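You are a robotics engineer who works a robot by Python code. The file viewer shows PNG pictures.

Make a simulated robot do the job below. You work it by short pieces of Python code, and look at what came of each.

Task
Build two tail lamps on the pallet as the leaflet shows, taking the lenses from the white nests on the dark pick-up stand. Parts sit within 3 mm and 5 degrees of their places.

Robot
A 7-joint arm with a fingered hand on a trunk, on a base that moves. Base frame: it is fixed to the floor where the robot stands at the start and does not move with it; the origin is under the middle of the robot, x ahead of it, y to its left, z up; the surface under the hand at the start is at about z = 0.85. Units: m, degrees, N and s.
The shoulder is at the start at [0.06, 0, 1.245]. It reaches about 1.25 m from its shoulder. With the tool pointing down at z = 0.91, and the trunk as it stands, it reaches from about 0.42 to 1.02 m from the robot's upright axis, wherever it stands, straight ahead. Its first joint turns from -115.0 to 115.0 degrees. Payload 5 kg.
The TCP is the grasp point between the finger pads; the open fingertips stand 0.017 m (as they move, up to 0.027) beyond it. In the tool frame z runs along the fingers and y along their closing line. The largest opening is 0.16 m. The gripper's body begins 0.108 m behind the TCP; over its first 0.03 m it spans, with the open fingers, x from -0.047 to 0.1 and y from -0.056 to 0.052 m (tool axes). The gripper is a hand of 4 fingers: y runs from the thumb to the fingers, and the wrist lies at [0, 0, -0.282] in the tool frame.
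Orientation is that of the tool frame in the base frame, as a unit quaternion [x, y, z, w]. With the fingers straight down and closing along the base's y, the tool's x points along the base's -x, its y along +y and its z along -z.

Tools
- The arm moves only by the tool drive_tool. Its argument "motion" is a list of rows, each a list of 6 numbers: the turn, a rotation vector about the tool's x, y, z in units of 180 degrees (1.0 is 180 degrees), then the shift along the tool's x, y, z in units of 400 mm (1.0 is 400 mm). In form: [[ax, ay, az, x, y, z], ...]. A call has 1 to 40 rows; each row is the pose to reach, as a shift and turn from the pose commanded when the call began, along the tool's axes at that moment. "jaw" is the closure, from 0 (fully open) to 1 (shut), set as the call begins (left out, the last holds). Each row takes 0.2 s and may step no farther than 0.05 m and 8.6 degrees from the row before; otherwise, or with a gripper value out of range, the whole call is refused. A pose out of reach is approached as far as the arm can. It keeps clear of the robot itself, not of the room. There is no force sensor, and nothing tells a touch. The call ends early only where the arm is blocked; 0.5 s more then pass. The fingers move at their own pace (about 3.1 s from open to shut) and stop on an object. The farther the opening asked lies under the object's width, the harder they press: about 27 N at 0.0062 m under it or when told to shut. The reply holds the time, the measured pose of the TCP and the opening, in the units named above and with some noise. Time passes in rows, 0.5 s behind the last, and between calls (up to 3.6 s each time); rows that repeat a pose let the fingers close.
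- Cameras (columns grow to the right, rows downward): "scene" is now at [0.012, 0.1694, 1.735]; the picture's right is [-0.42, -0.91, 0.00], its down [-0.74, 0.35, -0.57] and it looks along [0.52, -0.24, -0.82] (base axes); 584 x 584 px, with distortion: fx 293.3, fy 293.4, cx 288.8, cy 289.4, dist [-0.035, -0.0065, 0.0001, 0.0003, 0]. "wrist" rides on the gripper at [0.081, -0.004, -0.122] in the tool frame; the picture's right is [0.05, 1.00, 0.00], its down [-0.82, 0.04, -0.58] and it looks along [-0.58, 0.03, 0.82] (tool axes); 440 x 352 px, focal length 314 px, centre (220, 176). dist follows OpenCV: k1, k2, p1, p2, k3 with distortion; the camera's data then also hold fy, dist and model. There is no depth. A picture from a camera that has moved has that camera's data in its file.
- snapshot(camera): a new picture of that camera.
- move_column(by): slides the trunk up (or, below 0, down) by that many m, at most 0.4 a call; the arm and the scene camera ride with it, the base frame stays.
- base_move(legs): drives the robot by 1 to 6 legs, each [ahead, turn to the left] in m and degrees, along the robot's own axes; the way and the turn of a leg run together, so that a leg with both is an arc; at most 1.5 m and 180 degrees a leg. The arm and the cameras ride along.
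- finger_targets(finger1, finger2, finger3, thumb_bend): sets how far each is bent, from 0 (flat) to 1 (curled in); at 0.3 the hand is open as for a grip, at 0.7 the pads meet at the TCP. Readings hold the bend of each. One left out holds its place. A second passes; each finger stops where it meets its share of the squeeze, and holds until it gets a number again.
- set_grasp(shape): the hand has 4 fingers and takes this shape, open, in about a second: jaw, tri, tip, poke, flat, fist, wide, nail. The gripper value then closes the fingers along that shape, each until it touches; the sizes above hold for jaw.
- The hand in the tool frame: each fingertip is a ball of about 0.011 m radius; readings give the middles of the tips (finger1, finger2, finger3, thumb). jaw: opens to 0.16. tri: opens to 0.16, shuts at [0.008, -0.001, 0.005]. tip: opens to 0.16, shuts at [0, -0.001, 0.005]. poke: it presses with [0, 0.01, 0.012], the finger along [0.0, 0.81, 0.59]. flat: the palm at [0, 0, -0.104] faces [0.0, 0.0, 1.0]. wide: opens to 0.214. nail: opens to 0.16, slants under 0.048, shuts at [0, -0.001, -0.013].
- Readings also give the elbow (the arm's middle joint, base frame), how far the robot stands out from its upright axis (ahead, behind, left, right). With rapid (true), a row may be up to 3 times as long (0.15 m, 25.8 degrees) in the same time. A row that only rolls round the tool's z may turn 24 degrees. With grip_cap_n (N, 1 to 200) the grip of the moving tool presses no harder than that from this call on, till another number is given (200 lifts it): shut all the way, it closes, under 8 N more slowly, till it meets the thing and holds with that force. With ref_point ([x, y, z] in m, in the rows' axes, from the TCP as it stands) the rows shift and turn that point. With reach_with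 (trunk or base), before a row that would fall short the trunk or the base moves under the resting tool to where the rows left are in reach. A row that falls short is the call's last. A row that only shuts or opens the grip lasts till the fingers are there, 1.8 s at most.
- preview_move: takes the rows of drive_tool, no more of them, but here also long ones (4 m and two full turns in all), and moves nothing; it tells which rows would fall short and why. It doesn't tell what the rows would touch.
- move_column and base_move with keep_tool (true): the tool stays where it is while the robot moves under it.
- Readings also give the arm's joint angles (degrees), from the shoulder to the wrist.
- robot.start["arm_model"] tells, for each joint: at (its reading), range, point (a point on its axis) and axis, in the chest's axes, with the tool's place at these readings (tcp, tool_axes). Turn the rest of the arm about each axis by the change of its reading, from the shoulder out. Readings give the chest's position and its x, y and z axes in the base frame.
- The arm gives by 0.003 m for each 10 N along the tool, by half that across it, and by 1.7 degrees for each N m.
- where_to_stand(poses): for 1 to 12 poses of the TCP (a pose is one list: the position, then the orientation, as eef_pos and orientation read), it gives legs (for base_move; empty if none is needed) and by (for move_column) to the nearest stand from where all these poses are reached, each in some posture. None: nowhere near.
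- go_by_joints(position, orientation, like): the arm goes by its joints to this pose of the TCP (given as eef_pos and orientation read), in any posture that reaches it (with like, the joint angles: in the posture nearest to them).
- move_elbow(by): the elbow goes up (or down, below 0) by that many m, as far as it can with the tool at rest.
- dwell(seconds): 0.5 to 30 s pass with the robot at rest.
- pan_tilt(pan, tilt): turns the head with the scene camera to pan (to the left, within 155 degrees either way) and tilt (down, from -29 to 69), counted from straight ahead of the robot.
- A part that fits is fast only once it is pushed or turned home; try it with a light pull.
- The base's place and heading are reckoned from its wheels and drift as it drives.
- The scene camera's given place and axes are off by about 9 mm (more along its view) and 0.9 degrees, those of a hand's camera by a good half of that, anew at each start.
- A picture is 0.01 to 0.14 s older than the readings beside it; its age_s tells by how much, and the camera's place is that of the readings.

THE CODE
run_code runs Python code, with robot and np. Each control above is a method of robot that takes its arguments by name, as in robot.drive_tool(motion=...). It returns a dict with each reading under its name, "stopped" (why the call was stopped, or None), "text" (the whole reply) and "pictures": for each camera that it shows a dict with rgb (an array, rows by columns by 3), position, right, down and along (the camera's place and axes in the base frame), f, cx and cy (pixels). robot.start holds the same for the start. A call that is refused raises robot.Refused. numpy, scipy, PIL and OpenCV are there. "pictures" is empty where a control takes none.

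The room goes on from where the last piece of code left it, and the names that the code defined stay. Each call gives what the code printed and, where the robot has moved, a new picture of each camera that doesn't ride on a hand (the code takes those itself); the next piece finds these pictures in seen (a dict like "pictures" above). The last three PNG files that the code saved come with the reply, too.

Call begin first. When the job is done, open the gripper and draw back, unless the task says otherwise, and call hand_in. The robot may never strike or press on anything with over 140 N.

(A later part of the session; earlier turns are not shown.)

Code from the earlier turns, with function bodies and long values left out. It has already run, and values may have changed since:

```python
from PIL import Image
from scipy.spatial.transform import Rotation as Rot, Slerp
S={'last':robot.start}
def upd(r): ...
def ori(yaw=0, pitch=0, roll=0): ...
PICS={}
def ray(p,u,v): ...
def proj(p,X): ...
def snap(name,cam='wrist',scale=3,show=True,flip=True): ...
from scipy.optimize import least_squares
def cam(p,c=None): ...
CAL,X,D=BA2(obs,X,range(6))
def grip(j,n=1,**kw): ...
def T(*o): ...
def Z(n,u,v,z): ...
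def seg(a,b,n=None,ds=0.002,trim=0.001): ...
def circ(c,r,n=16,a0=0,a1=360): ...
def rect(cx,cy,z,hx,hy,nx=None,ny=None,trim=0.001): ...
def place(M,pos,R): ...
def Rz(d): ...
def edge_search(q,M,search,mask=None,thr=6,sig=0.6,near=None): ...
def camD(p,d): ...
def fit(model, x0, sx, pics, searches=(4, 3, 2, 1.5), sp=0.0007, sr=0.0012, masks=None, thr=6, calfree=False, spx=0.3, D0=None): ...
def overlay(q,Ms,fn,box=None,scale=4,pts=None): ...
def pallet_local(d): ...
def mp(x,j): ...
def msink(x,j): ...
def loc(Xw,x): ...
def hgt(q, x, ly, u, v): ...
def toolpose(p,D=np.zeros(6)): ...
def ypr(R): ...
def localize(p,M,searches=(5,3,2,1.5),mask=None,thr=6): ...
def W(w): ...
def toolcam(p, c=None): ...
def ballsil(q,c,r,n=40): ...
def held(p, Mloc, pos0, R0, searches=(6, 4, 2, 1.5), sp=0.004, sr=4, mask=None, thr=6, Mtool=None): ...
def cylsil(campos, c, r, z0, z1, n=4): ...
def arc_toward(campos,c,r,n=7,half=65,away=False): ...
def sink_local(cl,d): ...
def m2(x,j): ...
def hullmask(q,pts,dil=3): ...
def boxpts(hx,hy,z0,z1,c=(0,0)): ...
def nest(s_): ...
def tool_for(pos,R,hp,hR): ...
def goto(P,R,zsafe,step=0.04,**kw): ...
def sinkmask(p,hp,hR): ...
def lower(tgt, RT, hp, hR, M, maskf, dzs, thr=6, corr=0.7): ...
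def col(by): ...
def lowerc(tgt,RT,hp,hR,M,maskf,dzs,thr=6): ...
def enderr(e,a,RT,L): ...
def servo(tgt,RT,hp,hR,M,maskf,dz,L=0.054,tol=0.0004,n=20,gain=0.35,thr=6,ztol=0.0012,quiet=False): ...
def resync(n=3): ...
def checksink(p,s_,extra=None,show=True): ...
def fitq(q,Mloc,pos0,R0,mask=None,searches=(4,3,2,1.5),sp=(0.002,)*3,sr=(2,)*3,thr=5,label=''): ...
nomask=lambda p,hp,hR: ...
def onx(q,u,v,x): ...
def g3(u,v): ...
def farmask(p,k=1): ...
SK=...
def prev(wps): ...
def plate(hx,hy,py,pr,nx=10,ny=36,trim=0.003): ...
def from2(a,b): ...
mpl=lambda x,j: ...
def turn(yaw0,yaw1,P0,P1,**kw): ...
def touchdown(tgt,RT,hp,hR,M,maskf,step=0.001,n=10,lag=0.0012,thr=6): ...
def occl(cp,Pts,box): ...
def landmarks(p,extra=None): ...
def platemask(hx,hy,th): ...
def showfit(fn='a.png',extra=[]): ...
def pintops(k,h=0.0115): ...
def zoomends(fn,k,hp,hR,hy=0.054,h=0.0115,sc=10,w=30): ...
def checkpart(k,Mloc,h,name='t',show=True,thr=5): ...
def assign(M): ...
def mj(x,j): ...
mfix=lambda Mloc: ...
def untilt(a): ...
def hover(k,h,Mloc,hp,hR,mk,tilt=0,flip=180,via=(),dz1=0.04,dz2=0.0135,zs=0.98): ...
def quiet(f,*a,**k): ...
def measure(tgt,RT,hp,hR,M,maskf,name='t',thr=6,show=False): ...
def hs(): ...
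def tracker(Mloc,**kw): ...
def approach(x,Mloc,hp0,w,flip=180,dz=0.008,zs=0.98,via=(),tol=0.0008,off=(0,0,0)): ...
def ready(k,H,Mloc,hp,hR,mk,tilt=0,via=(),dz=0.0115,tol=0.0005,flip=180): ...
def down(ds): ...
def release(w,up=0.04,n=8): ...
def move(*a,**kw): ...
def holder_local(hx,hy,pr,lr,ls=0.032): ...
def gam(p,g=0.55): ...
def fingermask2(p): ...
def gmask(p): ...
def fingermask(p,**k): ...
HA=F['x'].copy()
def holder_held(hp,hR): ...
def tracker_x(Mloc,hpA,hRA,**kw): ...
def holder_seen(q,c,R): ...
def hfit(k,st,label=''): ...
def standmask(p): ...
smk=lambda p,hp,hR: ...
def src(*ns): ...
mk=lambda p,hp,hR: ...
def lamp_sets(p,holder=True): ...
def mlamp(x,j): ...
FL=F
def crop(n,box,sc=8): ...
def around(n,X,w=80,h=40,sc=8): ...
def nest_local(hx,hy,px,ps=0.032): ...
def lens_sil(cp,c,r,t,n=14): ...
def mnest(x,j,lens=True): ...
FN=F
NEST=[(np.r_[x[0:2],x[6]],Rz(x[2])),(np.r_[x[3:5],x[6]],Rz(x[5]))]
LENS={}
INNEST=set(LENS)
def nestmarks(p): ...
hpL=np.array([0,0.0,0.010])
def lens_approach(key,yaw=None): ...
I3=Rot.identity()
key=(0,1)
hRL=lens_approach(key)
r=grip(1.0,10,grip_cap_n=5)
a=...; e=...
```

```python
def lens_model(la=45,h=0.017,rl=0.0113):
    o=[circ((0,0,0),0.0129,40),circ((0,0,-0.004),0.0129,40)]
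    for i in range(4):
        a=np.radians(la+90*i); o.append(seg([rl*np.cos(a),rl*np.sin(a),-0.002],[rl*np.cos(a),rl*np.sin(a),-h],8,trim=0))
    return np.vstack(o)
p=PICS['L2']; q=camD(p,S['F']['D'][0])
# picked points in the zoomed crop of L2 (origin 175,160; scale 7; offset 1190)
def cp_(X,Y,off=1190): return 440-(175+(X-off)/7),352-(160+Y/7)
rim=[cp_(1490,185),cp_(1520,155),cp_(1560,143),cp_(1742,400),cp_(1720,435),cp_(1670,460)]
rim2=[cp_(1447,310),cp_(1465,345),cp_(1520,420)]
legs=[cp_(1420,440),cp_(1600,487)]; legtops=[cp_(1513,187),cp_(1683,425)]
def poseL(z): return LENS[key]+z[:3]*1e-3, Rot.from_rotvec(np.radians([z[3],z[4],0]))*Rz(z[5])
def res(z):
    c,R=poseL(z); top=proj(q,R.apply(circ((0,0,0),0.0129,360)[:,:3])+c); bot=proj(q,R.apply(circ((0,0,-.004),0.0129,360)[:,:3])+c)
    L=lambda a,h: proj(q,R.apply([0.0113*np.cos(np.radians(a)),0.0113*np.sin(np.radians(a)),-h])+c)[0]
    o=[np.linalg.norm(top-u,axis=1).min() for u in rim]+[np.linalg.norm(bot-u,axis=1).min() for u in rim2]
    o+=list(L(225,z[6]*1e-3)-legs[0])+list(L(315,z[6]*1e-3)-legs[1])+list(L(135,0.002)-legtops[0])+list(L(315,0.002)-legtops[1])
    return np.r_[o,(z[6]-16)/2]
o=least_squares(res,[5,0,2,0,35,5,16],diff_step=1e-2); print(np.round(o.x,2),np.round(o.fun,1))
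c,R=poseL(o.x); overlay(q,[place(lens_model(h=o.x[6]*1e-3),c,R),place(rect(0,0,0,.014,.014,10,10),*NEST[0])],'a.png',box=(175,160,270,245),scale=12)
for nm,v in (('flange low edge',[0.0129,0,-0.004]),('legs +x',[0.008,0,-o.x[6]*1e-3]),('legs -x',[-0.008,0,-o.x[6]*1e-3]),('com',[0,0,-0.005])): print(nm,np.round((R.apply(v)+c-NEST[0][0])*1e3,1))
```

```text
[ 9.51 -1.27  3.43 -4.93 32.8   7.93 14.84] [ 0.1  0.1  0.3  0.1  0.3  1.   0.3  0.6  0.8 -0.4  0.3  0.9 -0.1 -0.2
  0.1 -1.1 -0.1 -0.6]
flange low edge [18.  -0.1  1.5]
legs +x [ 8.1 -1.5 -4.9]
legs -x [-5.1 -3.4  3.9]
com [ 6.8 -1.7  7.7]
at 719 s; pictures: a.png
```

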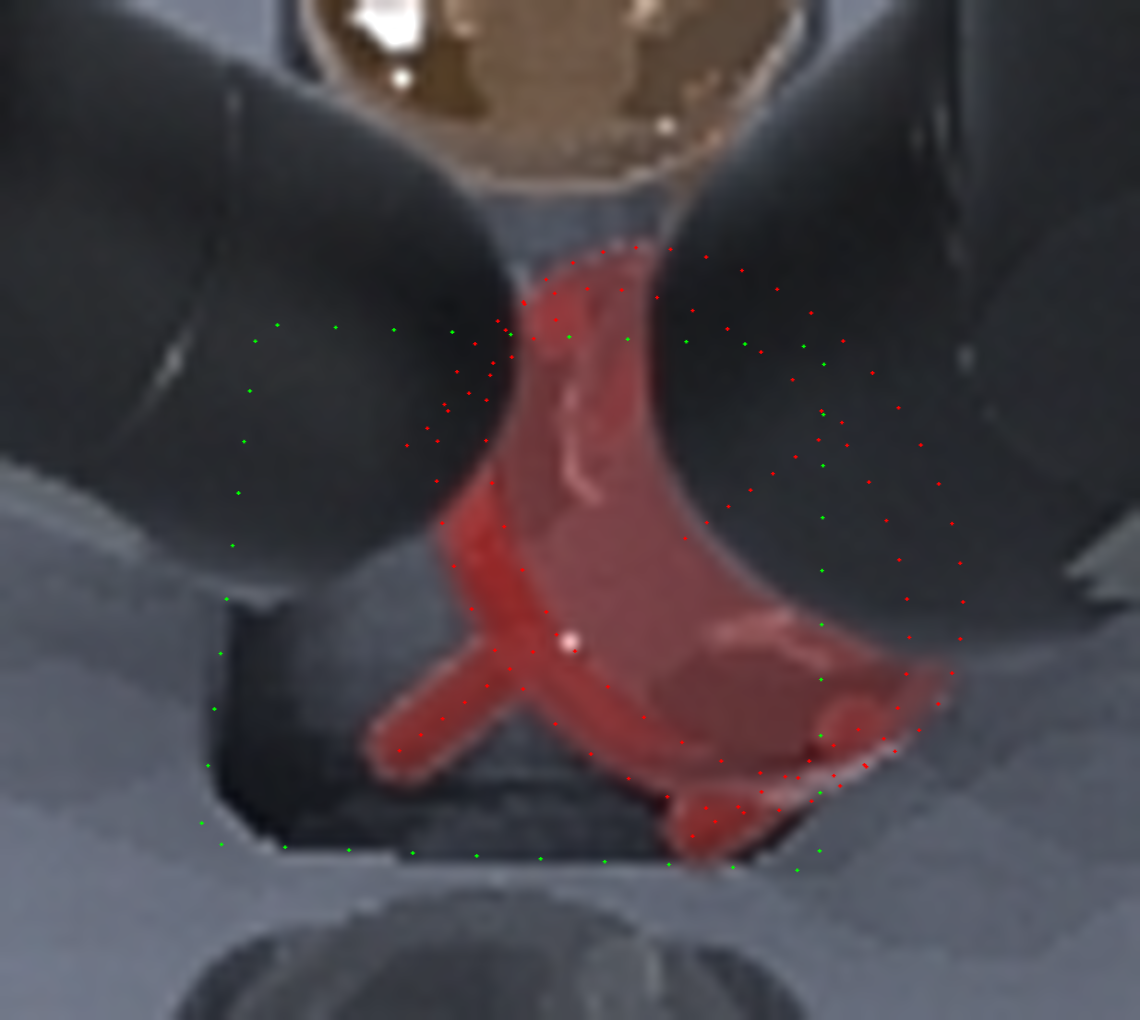

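```python
ns=[]
for w in (0.017,0.023,0.030,0.040):
    r=grip(W(w),4); print(r['width']); n='o%d'%(w*1e3); snap(n,show=False); ns.append(n)
Image.fromarray(np.hstack([crop(n,(175,160,265,245),5) for n in ns])).save('a.png')
```

```text
0.0171
0.0222
0.0292
0.0382
at 725 s; pictures: scene, a.png
```

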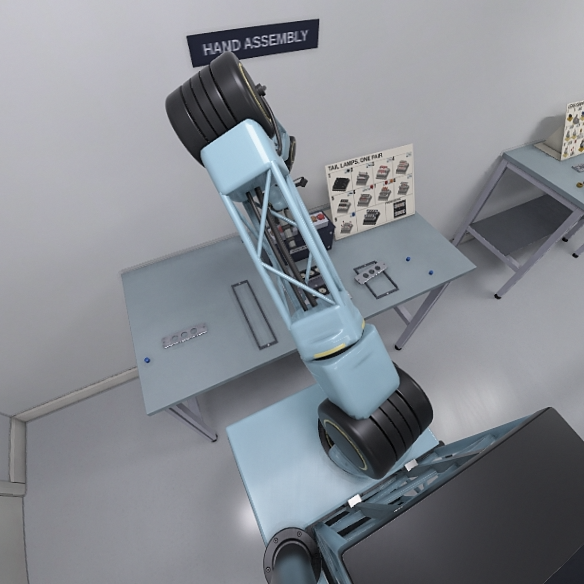

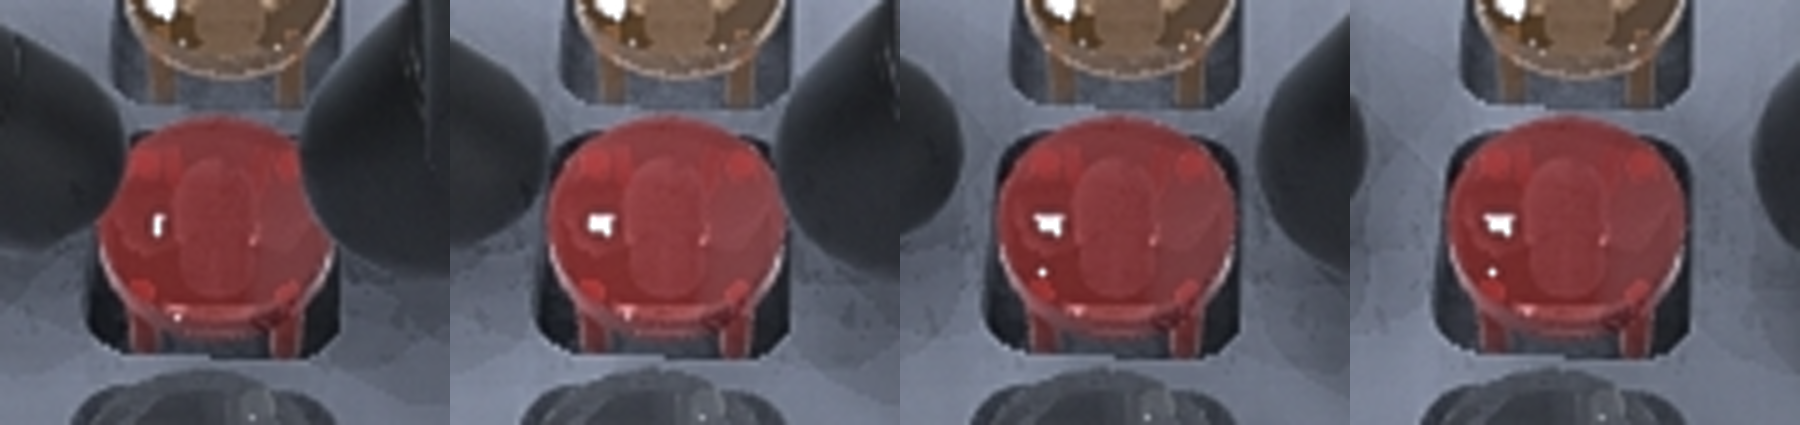

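```python
for n,p in PICS.items():
    rd=p.get('reading',{})
    if rd.get('shape')=='nail': print(n,rd['width'],rd['fingertips'])
Image.fromarray(np.vstack([crop('nl26',(160,140,290,215),12),crop('L0',(160,160,290,235),12)])).save('a.png')
q=toolcam(PICS['nl26'])
def onx0(q,u,v,x=0):
    d=ray(q,u,v); return q['position']+d*(x-q['position'][0])/d[0]
print(CAL)
```

```text
g0 0.16 [[0.03, 0.1233, -0.0133], [0.0003, 0.0897, 0.0061], [-0.0303, 0.123, -0.0131], [0.0004, -0.0931, 0.0042]]
g0.5 0.0797 [[0.0299, 0.124, -0.0144], [0.0, 0.0499, 0.006], [-0.03, 0.1247, -0.0144], [0.0001, -0.0528, 0.004]]
g0.65 0.0539 [[0.0305, 0.1251, -0.0149], [-0.0005, 0.038, -0.0063], [-0.0306, 0.1245, -0.015], [-0.0006, -0.0401, -0.0082]]
g0.72 0.0473 [[0.0305, 0.1251, -0.0149], [-0.0011, 0.0322, -0.0124], [-0.0306, 0.1245, -0.015], [0.0001, -0.0346, -0.0141]]
g0.78 0.0352 [[0.0305, 0.1251, -0.0149], [0.0004, 0.0278, -0.0121], [-0.0306, 0.1245, -0.015], [-0.0006, -0.0305, -0.0138]]
g0.85 0.023 [[0.0305, 0.1251, -0.0149], [-0.0007, 0.0221, -0.0119], [-0.0306, 0.1245, -0.015], [-0.0001, -0.0253, -0.0145]]
g0.92 0.0114 [[0.0296, 0.1236, -0.0148], [0.0005, 0.0157, -0.0113], [-0.0298, 0.1235, -0.015], [0.0002, -0.019, -0.0139]]
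g1.0 0.0 [[0.03, 0.1133, -0.0057], [-0.0002, 0.0067, -0.0128], [-0.0301, 0.1132, -0.0061], [0.0001, -0.0097, -0.0156]]
nl36 0.0365 [[0.0297, 0.1218, -0.013], [-0.0001, 0.0284, -0.0124], [-0.0308, 0.1254, -0.0149], [0.0005, -0.0314, -0.0142]]
nl26 0.0254 [[0.0306, 0.1187, -0.0096], [0.0, 0.0245, -0.0122], [-0.0308, 0.1254, -0.0149], [0.0005, -0.026, -0.015]]
[-0.00180832  0.00068936 -0.01301254  0.0024755   0.00113323  0.00150552
  0.          0.          0.        ]
at 725 s; pictures: a.png
```

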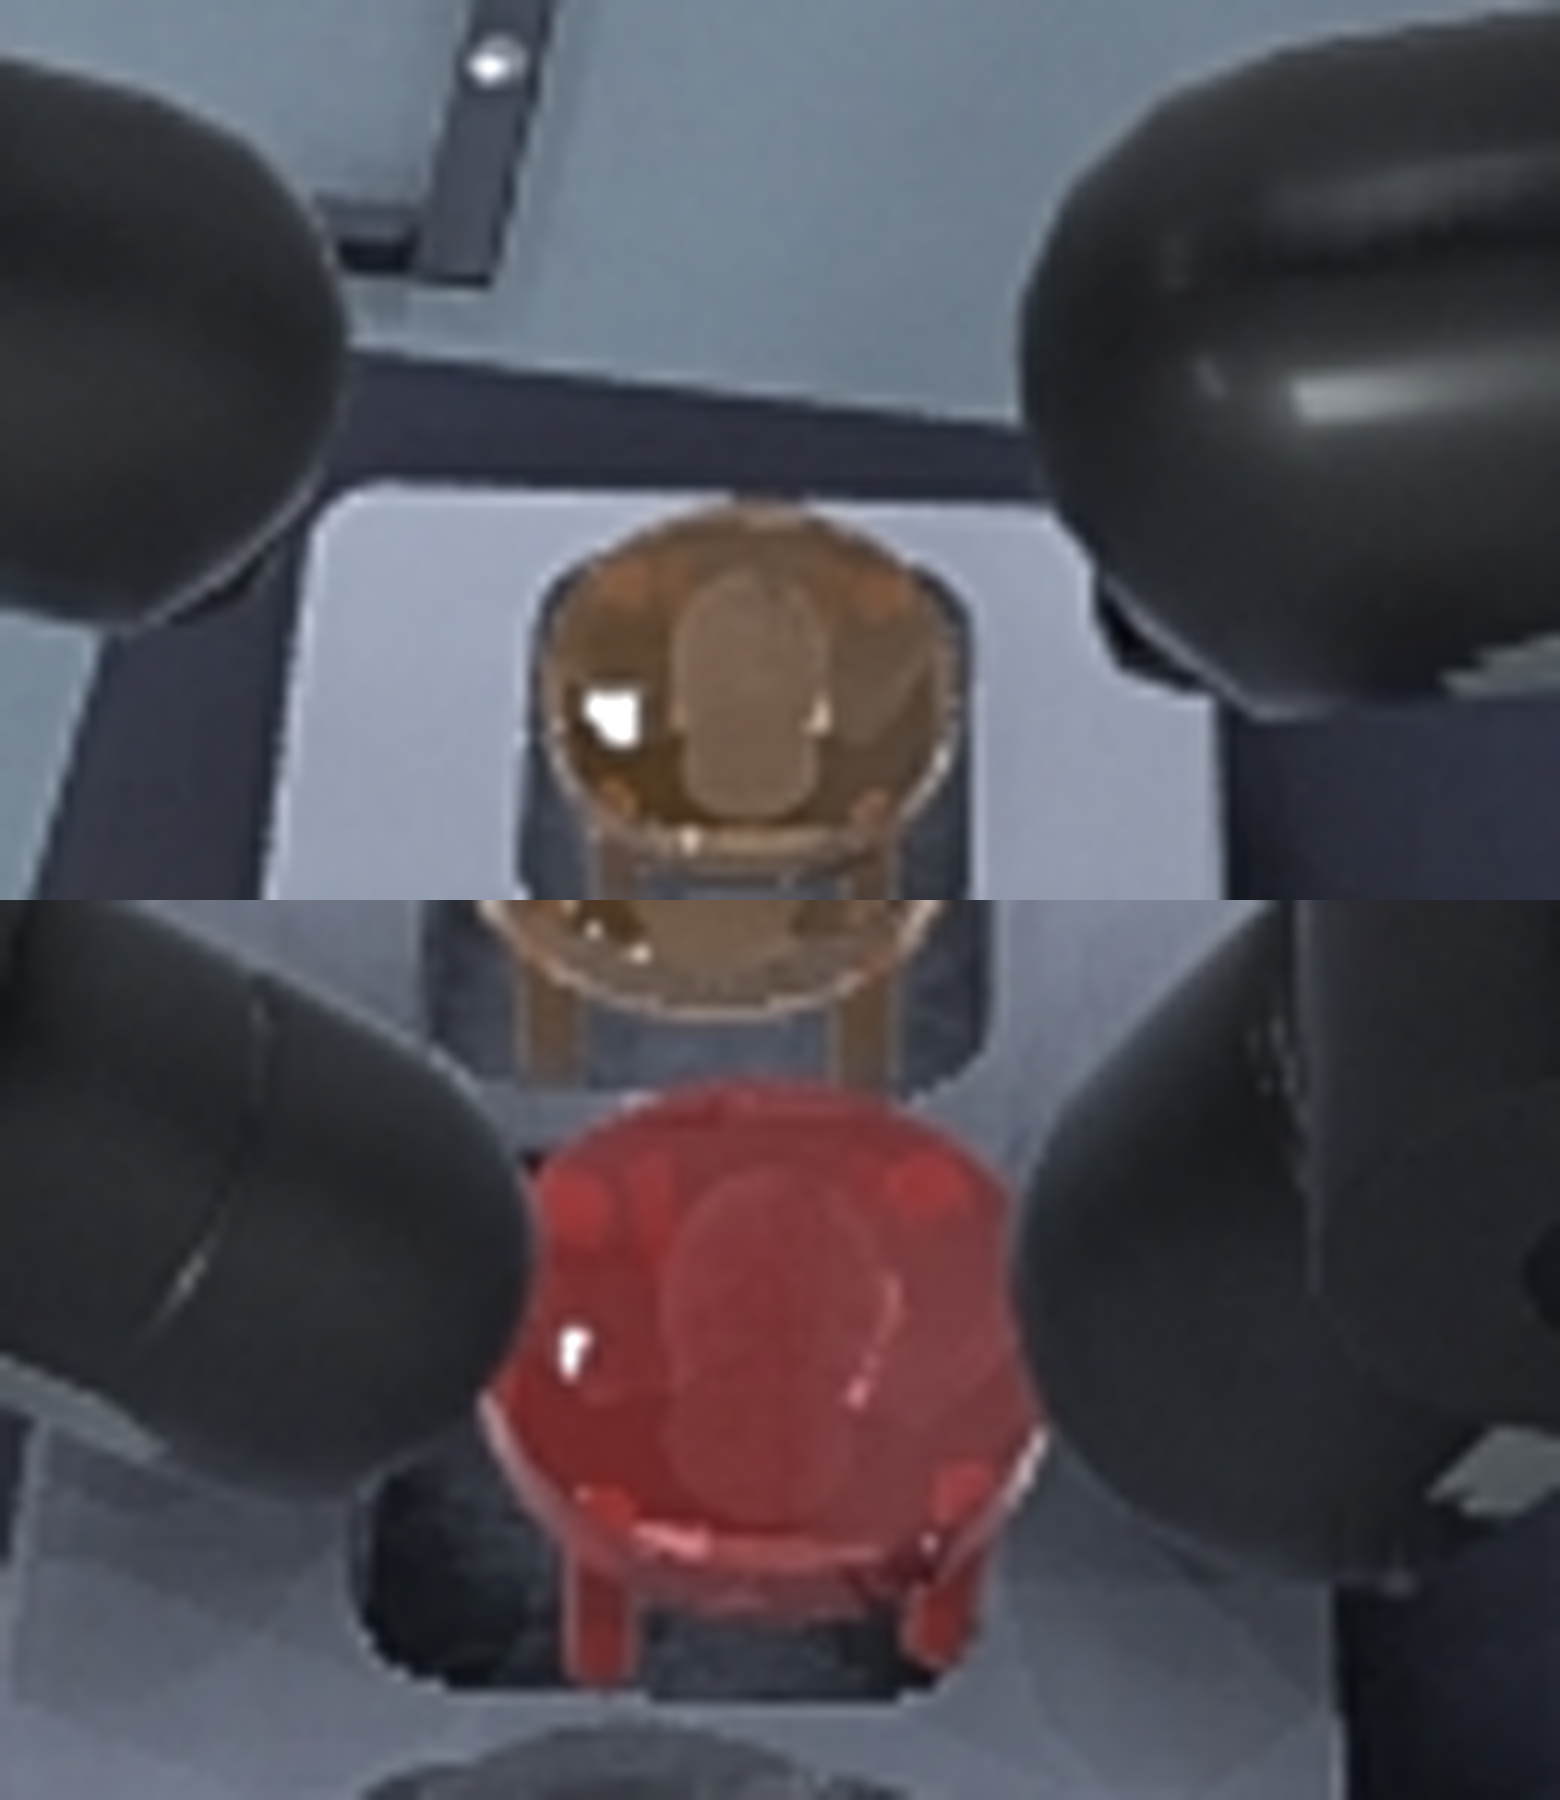

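```python
def refit_lens(key,fn=None):
    p=S['p']; q=camD(p,S['F']['D'][0]); c=LENS[key]
    M=lens_sil(q['position']-c,np.zeros(3),0.0129,0.0039,20)
    po=quiet(fitq,q,M,c,I3,mask=gmask(p),searches=(4,2.5,1.5),sp=(.002,.002,1e-6),sr=(1e-3,)*3,thr=4)
    print('lens moved',np.round((po[0]-c)*1e3,2)); LENS[key]=po[0]
    if fn: overlay(q,[place(M,*po)],fn,scale=10)
e,a,F=measure(LENS[key],I3,hpL,hRL,nestmarks,nomask); refit_lens(key); INNEST.add(key)
move(S['cmd'][0]+[0,0,0.02],step=0.005)
r=upd(robot.set_grasp(shape='nail')); r=grip(W(0.034),10,grip_cap_n=200); print(r['width'])
hpL=np.array([0,-0.001,-0.004])
Pg,Rg=tool_for(LENS[key]+[0,0,0.008],I3,hpL,hRL); move(Pg,Rg,step=0.008,hold=1)
ok,e,a=servo(LENS[key],I3,hpL,hRL,nestmarks,nomask,0.0,L=0.01,tol=0.0006,quiet=True)
snap('N0',show=False)
for d in (-0.002,-0.001,-0.001,-0.001,-0.001,-0.001):
    e,a=lowerc(LENS[key],I3,hpL,hRL,nestmarks,nomask,[d]); S['col']+=d
showfit()
```

```text
lens moved [-0.47  0.55  0.  ]
t=725.7 pos=[0.7598, -0.1582, 1.0385] yaw/pitch/roll=[95.5, -0.2, 0.0] w=0.0382 stopped=None j=[-14.1, 46.2, -39.7, 93.6, -145.1, -53.2, -43.8] err mm [-0.3  0.2  1.1]
0.0346
t=733.1 pos=[0.7561, -0.1585, 1.0076] yaw/pitch/roll=[95.5, -0.2, 0.1] w=0.0346 stopped=None j=[-13.3, 48.0, -38.5, 94.4, -143.6, -50.9, -45.0] err mm [-1.1 -0.   0.3]
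 servo 0 [-1.76 -1.15  9.13] [ 0.01  0.04 -0.2 ] end 2.13 0.21 149
 servo 2 [ 0.3  -0.13 -0.13] [-0.03  0.03 -0.22] end 0.36 0.24 150
 col -2.0 [ 0.3  -0.13 -2.04] [-0.02  0.   -0.21] 0.21 151 0.0346 None
 col -1.0 [-0.64  0.39 -3.23] [-0.07  0.02 -0.2 ] 0.21 146 0.0346 None
 col -1.0 [-0.68  0.24 -3.95] [-0.06  0.03 -0.21] 0.22 149 0.0346 None
 col -1.0 [-0.6   0.22 -5.19] [-0.05  0.11 -0.24] 0.2 149 0.0346 None
 col -1.0 [-0.56  0.29 -5.79] [-0.02  0.05 -0.23] 0.18 147 0.0347 None
 col -1.0 [-0.32  0.32 -5.93] [-0.08 -0.01 -0.2 ] 0.23 147 0.0346 None
at 738 s; pictures: scene, a.png
```

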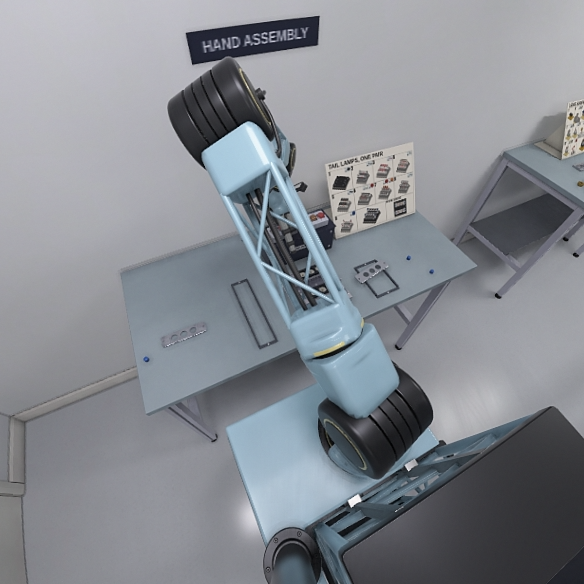

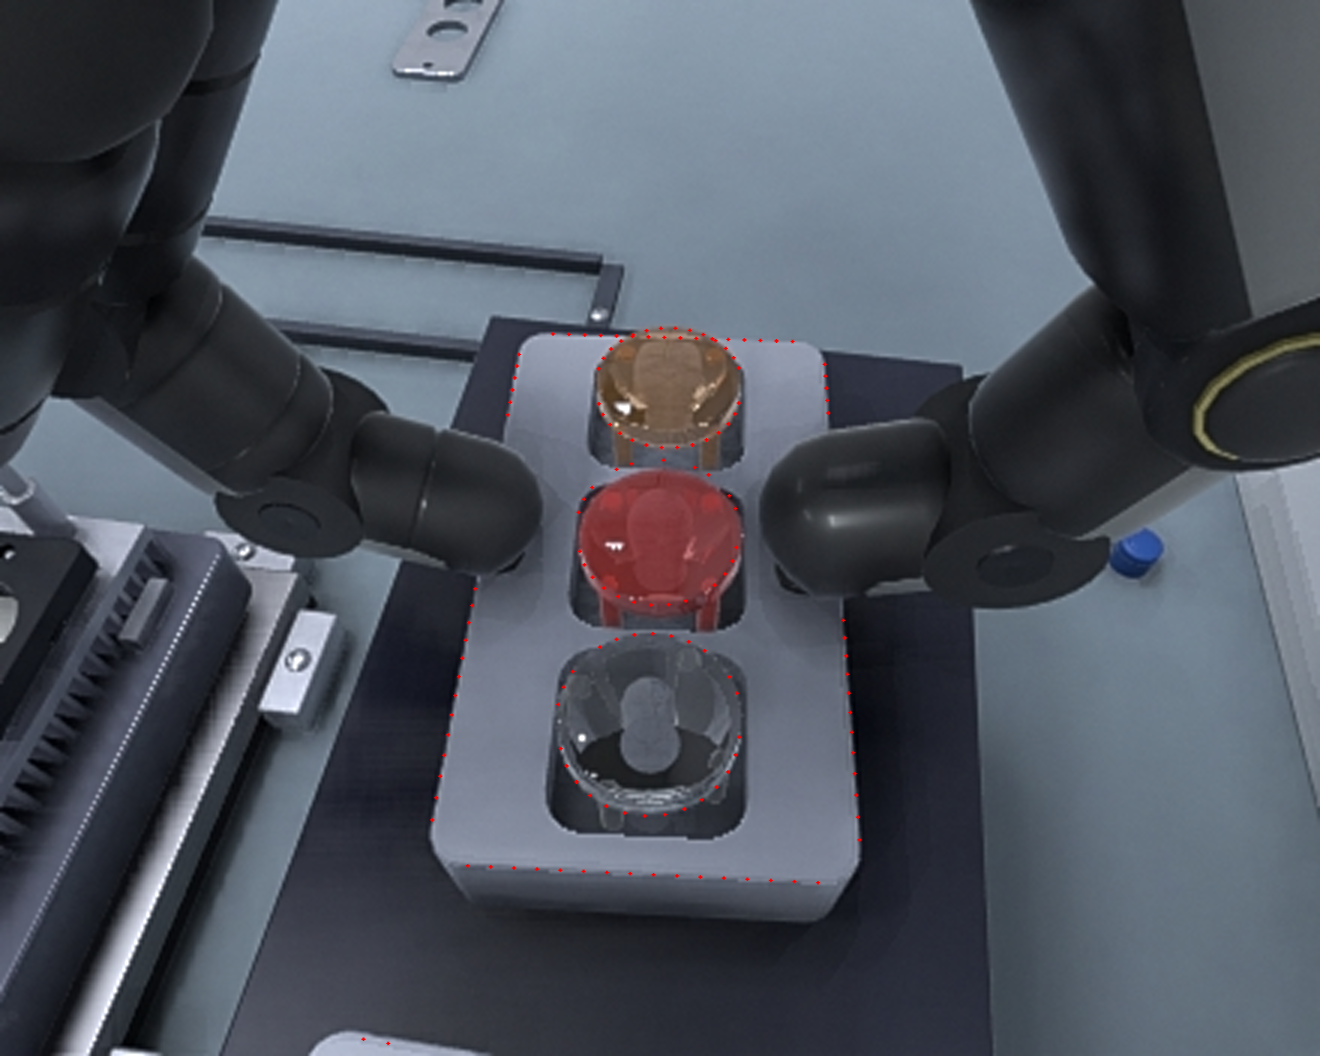

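```python
def chroma(q):
    im=q['rgb'].astype(np.float32); c=np.clip(128+1.5*(im[...,0]-im[...,2]),0,255); q=dict(q); q['rgb']=np.repeat(c[...,None],3,2).astype(np.uint8); return q
def refit_lens(key,fn=None,col_=True):
    p=S['p']; q=camD(p,S['F']['D'][0]); c=LENS[key]
    M=lens_sil(q['position']-c,np.zeros(3),0.0129,0.0039,20)
    po=fitq(chroma(q) if col_ else q,M,c,I3,mask=gmask(p),searches=(5,3,1.5),sp=(.002,.002,1e-6),sr=(1e-3,)*3,thr=4)
    LENS[key]=po[0]
    if fn: overlay(q,[place(M,*po)],fn,scale=10)
col(-S['col']); S['col']=0
e,a,F=measure(LENS[key],I3,hpL,hRL,nestmarks,nomask); refit_lens(key,'a.png')
print((NEST[0][1].inv().apply(LENS[key]-NEST[0][0]))*1e3)
r=grip(W(0.027),5)
ok,e,a=servo(LENS[key],I3,hpL,hRL,nestmarks,nomask,-0.0003,L=0.01,tol=0.0005,ztol=0.0006,quiet=True); print(r['width'],r['fingertips'])
showfit('b.png')
```

```text
dpos [ 0.71 -2.06  0.  ] drot [ 0.  0. -0.] rms 0.123 38 / 40
[ 0.11766678 -1.51532863  8.47123574]
 servo 0 [-1.32  1.99 -0.3 ] [-0.06  0.07 -0.2 ] end 2.41 0.23 138
 servo 1 [-0.36  0.14  0.04] [-0.06  0.08 -0.17] end 0.41 0.23 146
0.027 [[0.0302, 0.1247, -0.0151], [0.0001, 0.024, -0.0103], [-0.0302, 0.1232, -0.0124], [0.0001, -0.0251, -0.0138]]
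at 741 s; pictures: scene, a.png, b.png
```

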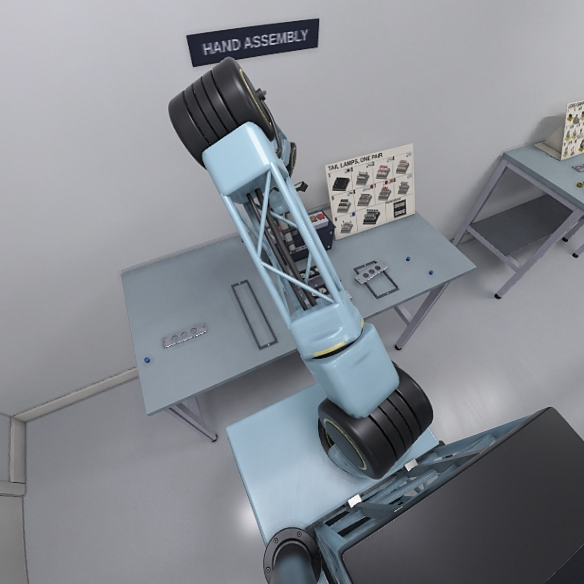

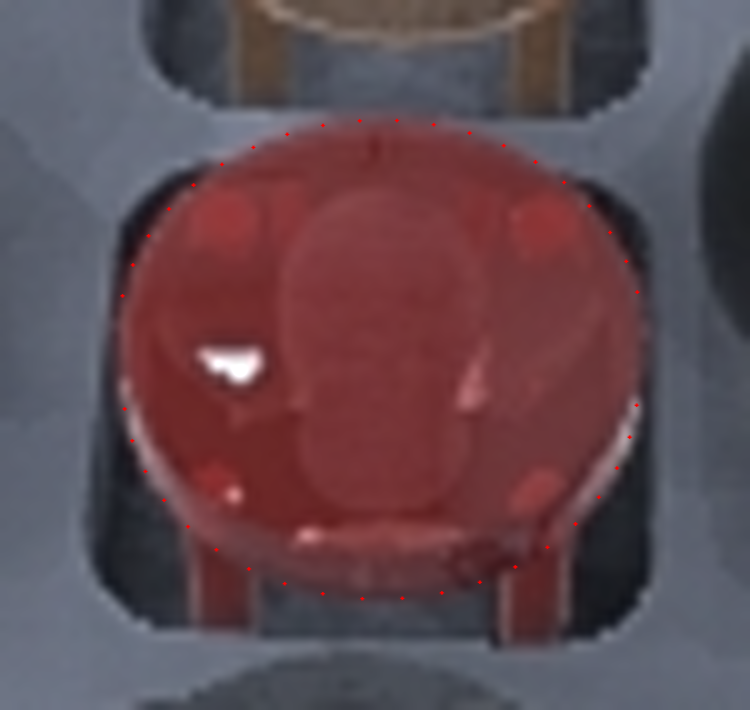

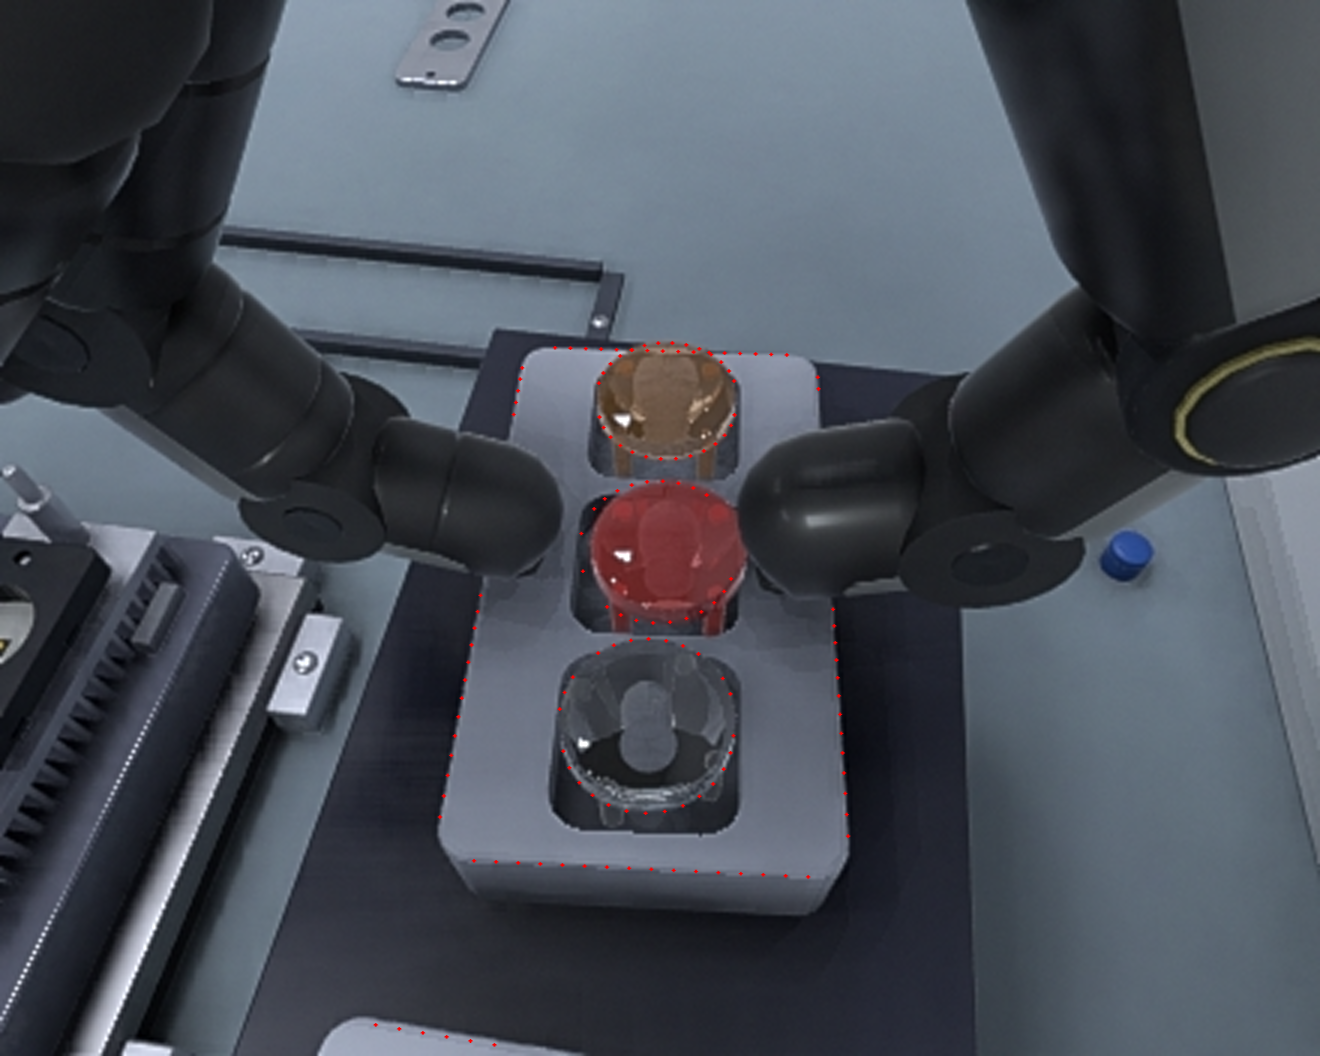

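```python
INNEST.discard(key)
ns=[]
for i in range(3):
    r=grip(1.0,2,grip_cap_n=4); print(r['time_s'],r['width'],np.array(r['fingertips'])[[1,3]].ravel()); n='o%d'%i; snap(n,show=False); ns.append(n)
Image.fromarray(np.hstack([crop(n,(175,145,265,230),7) for n in ns])).save('a.png')
```

```text
742.6 0.0168 [ 0.0005  0.0182 -0.0124 -0.0005 -0.0224 -0.0144]
743.2 0.0168 [ 0.0005  0.0182 -0.0124 -0.0005 -0.0224 -0.0144]
743.7 0.0168 [ 0.0005  0.0182 -0.0124 -0.0005 -0.0224 -0.0144]
at 744 s; pictures: scene, a.png
```

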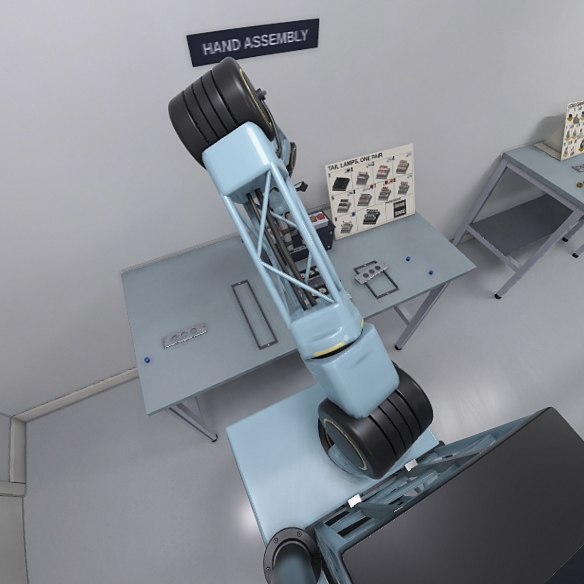

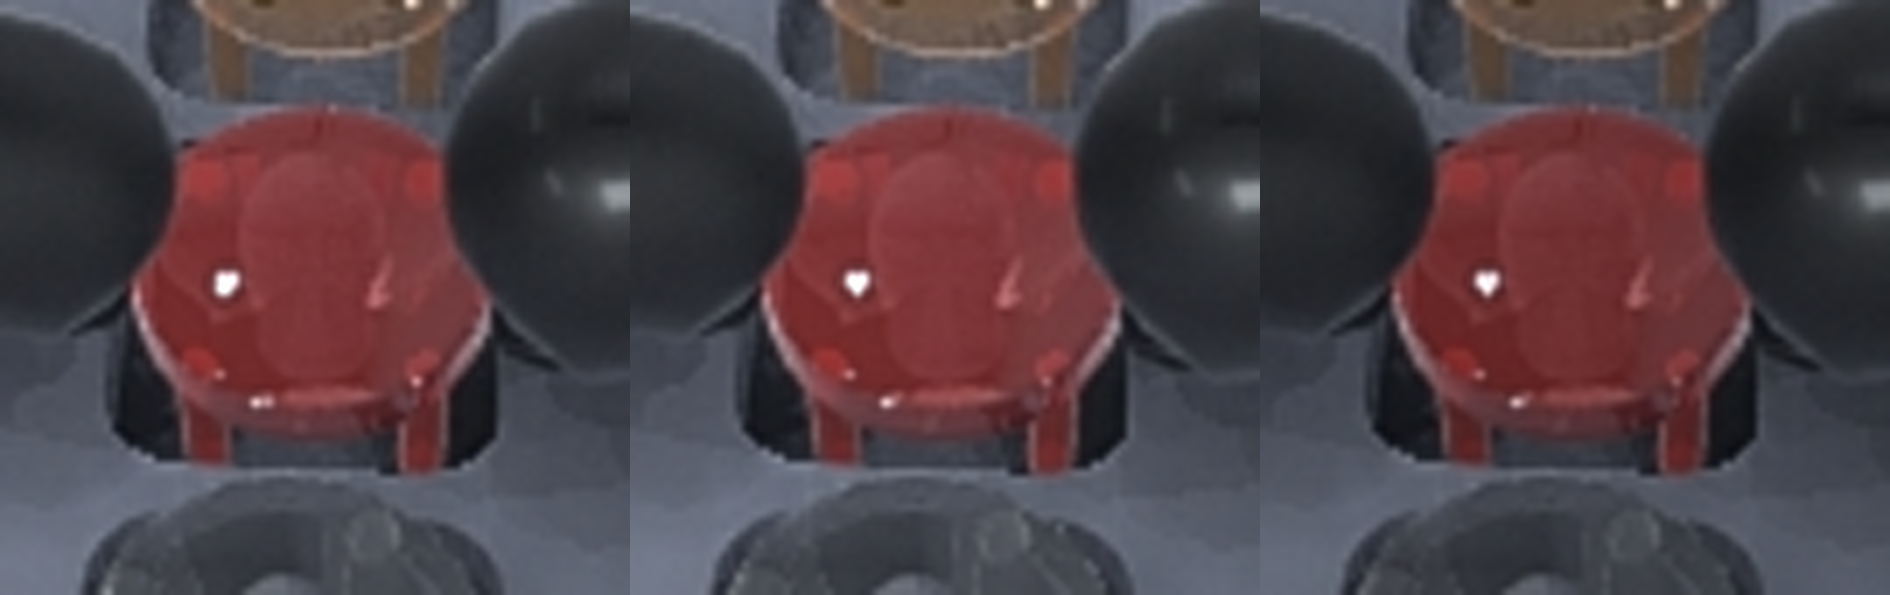

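```python
ns=[]
e,a,F=measure(LENS[key],I3,hpL,hRL,nestmarks,nomask,name='L0'); print(np.round(e*1e3,2)); e0=e
for i in range(3):
    col(0.002); S['col']+=0.002
    e,a,F=measure(LENS[key],I3,hpL,hRL,nestmarks,nomask,name='o%d'%i); ns.append('o%d'%i); print(np.round(e*1e3,2),S['last']['width'],S['last']['fingertips'])
Image.fromarray(np.hstack([crop(n,(175,145,265,230),7) for n in ns])).save('a.png')
```

```text
[-0.36  0.29  0.14]
[-0.22  0.4   2.05] 0.0169 [[0.0298, 0.1051, 0.0004], [-0.0006, 0.0178, -0.0114], [-0.0298, 0.1057, -0.0001], [-0.0005, -0.0224, -0.0144]]
[-0.19  0.21  3.74] 0.0169 [[0.0298, 0.1051, 0.0004], [-0.0006, 0.0178, -0.0114], [-0.0298, 0.1057, -0.0001], [-0.0005, -0.0224, -0.0144]]
[0.03 0.05 5.59] 0.0169 [[0.0298, 0.1051, 0.0004], [-0.0006, 0.0178, -0.0114], [-0.0298, 0.1057, -0.0001], [-0.0005, -0.0224, -0.0144]]
at 745 s; pictures: scene, a.png
```

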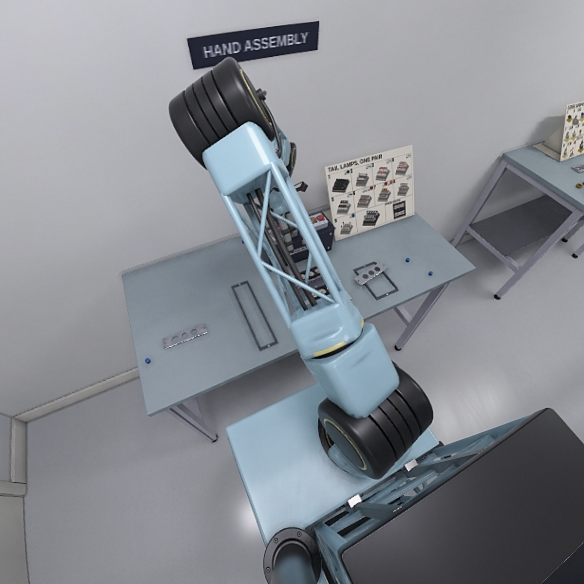

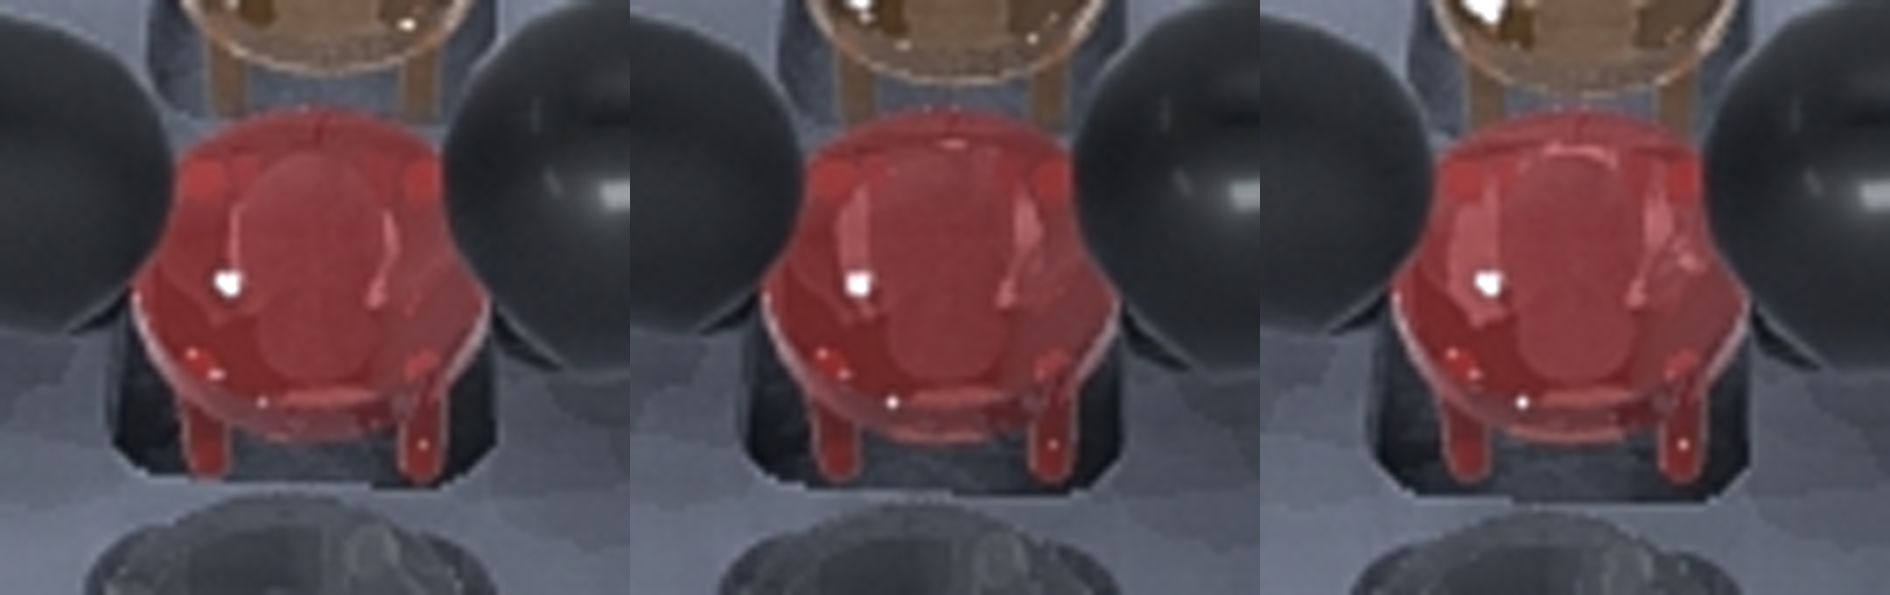

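```python
col(-S['col']) if False else None
move(S['cmd'][0]+[0,0,0.012],step=0.003,verbose=False)
move(S['cmd'][0]+[0,0,0.02],step=0.007,hold=1)
col(-S['col']); S['col']=0
def legs_sil(cl,la,h=0.016,rl=0.0113,r=0.0014):
    o=[]
    for i in range(4):
        a=np.radians(la+90*i); c=np.array([rl*np.cos(a),rl*np.sin(a)])
        if c@cl[:2]/np.linalg.norm(cl[:2])>0.004: o+=[cylsil(cl,c,r,-h+0.001,-h+0.005,4),arc_toward(cl,(*c,-h),r,4,60)]
    return np.vstack(o)
def lens_held(p,hp,hR,la=None,colr=True,fn=None,sz=0.0002,sr=2.0,q=None,srch=(4,2.5,1.5)):
    # hR: turn of the upright lens in the tool frame
    q0=toolcam(p) if q is None else q; q=chroma(q0) if colr else q0; m=gmask(p); cl=hR.inv().apply(q['position']-hp)
    M0=lens_sil(cl,np.zeros(3),0.0129,0.0039,20)
    c,_=quiet(fitq,q,M0,hp,hR,mask=m,searches=srch,sp=(.002,.002,1e-6),sr=(1e-3,)*3,thr=4)
    if la is None:
        sc=[]
        for a in range(0,90,3):
            e,nr,ok,b=edge_search(q,place(legs_sil(cl,a),c,hR),0.75,None,0); sc.append(b.mean())
        la=3*int(np.argmax(sc))
    M=np.vstack([M0,legs_sil(cl,la)])
    c,R=quiet(fitq,q,M,c,hR,mask=m,searches=(2,1.5),sp=(.001,.001,sz),sr=(sr,sr,5),thr=4)
    zl=R.apply([0,0,1.]); print('lens in hand',np.round(c*1e3,2),'lean',np.round(np.degrees(zl[:2]),1),'foot',np.round((c-0.016*zl)*1e3,2),'la',la)
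    if fn: overlay(q0,[place(M,c,R)],fn,scale=12)
    return c,R,la
p=snap('t',show=False); c,R,la=lens_held(p,np.array([0,-0.002,-0.0039]),hRL,fn='a.png')
c0,R0_,_=lens_held(PICS['L0'],np.array([0,-0.002,-0.0039]),hRL)
print(S['last']['bend'],S['last']['fingertips'])
```

```text
t=747.5 pos=[0.76, -0.1605, 1.0381] yaw/pitch/roll=[95.4, -0.2, 0.1] w=0.0169 stopped=None j=[-13.7, 46.5, -39.4, 93.6, -145.0, -52.8, -44.0] err mm [-0.1 -0.7  1.7]
lens in hand [ 0.14 -1.42 -3.74] lean [0.1 1.3] foot [ 0.12 -1.78 12.25] la 54
lens in hand [ 0.25 -1.5  -3.77] lean [1.4 1.5] foot [-0.15 -1.91 12.22] la 51
[0.19, 0.71, 0.17, 0.56] [[0.0298, 0.1051, 0.0004], [-0.0006, 0.0178, -0.0114], [-0.0298, 0.1057, -0.0001], [-0.0005, -0.0224, -0.0144]]
at 748 s; pictures: scene, a.png
```

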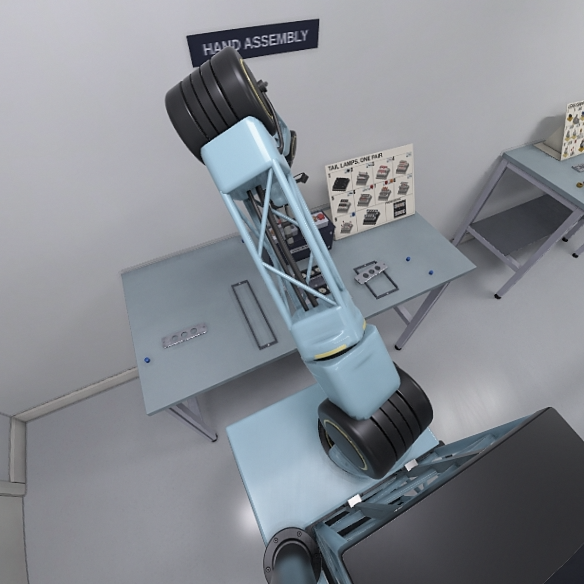

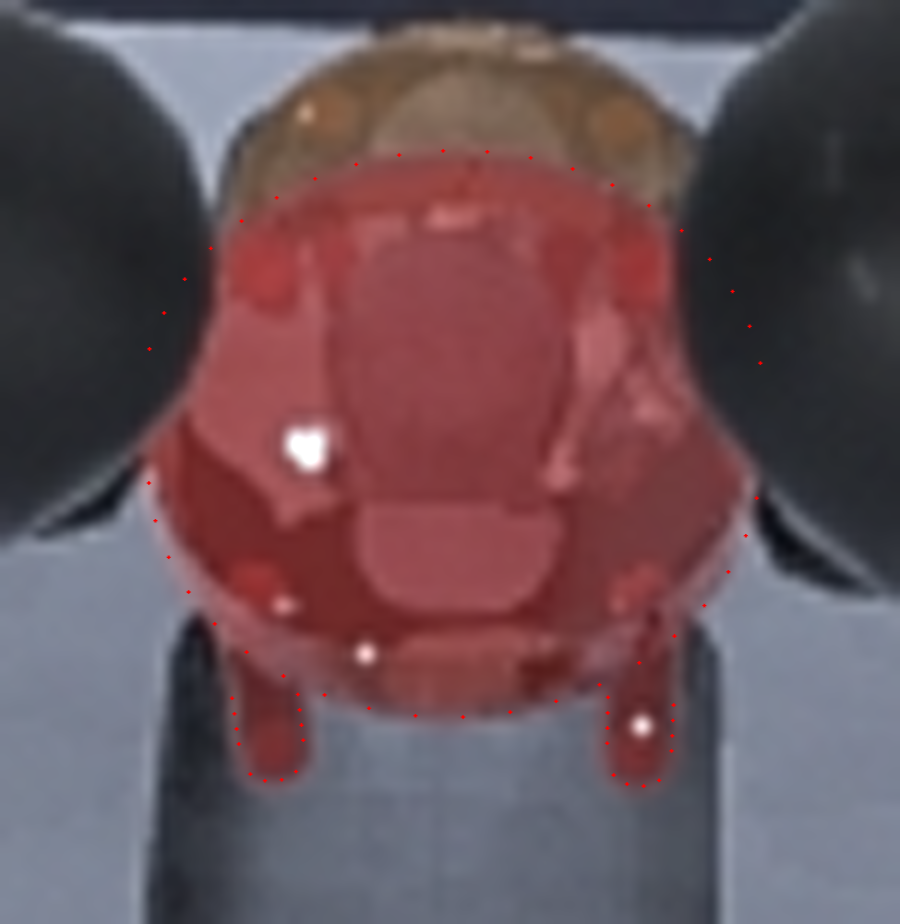

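```python
HK={}
for i,k in enumerate((1,-1)):
    d=FL['x'][9*i:9*i+9]; HK[k]=(SK[k][0]+[d[3],d[4],0.0131],SK[k][1]*Rz(d[8]))
PLACED={}
def bore(k,m): return HK[k][0]+HK[k][1].apply([0,m*0.032,0])
def landmarks2(p):
    cp=cam(p)['position']; o=[landmarks(p)]
    for k,(c,R) in HK.items():
        if k in S['bez']: continue
        o.append(place(rect(0,0,0,HA[4],HA[5],10,36,0.004),c,R))
        for m in(-1,0,1):
            if (k,m) not in PLACED: o.append(arc_toward(cp,bore(k,m),0.0136,16,100))
    M=np.vstack(o); hid=np.zeros(len(M),bool)
    for (k,m) in PLACED: hid|=occl(cp,M[:,:3],(bore(k,m)+[0,0,0.003],I3,(.0135,.0135,.004)))
    return M[~hid]
def lensmask(p,hp,hR):
    pts=np.vstack([circ((0,0,z),0.0135,12)[:,:3] for z in(0,-0.016)]); return hullmask(toolcam(p),hR.apply(pts)+hp,2)
def lens_hover(k,m,hp,tilt=0,dz=0.015):
    Rg=Rot.from_euler('y',tilt,degrees=True)*ori(90); hR=ori(90).inv(); RT=Rg*hR; tgt=bore(k,m)+[0,0,0.006]
    Pt,_=tool_for(tgt+[0,0,0.035],RT,hp,hR); p0,R0=S['cmd']; z=max(p0[2],1.03)
    wps=[(np.r_[p0[:2],z+.001],R0),(np.r_[min(Pt[0]+0.03,0.6),Pt[1],z],Rg),(Pt,Rg)]
    t=prev(wps+[(Pt-[0,0,0.035],Rg)])
    if 'every row' not in t: print(t); raise RuntimeError('reach')
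    move(wps=wps,step=0.02,hold=1); S['track']=None
    ok,e,a=servo(tgt,RT,hp,hR,landmarks2,lensmask,0.028,L=0.01,tol=0.0012,quiet=True)
    if np.degrees(np.hypot(*a[:2]))>0.5: untilt(a)
    ok,e,a=servo(tgt,RT,hp,hR,landmarks2,lensmask,dz,L=0.01,tol=0.0008,quiet=True)
    return tgt,RT,hR
hp=np.array([0.0001,-0.0016,-0.0039]); k,m=-1,1
tgt,RT,hR=lens_hover(k,m,hp)
c,R,la=lens_held(S['p'],hp,hR)
showfit(extra=[circ(bore(k,m),0.0136,30)])
```

```text
t=752.0 pos=[0.4955, -0.159, 0.9645] yaw/pitch/roll=[90.0, -0.1, 0.1] w=0.0169 stopped=None j=[-11.2, 33.1, -35.8, 132.8, -135.0, -26.5, -61.8] err mm [-1.8 -1.3  2.9]
 servo 0 [-2.15 -2.23 37.42] [-0.01  0.21  0.1 ] end 3.1 0.21 320
 servo 2 [ 1.13 -0.11 28.45] [ 0.01  0.14 -0.  ] end 1.14 0.19 277
 servo 0 [ 1.15 -0.12 28.46] [ 0.02  0.15 -0.  ] end 1.16 0.2 281
 servo 3 [-1.000e-02  3.600e-01  1.461e+01] [ 0.08  0.14 -0.02] end 0.36 0.19 247
lens in hand [ 0.34 -1.53 -3.78] lean [1.1 0.4] foot [ 0.04 -1.64 12.22] la 48
at 755 s; pictures: scene, a.png
```

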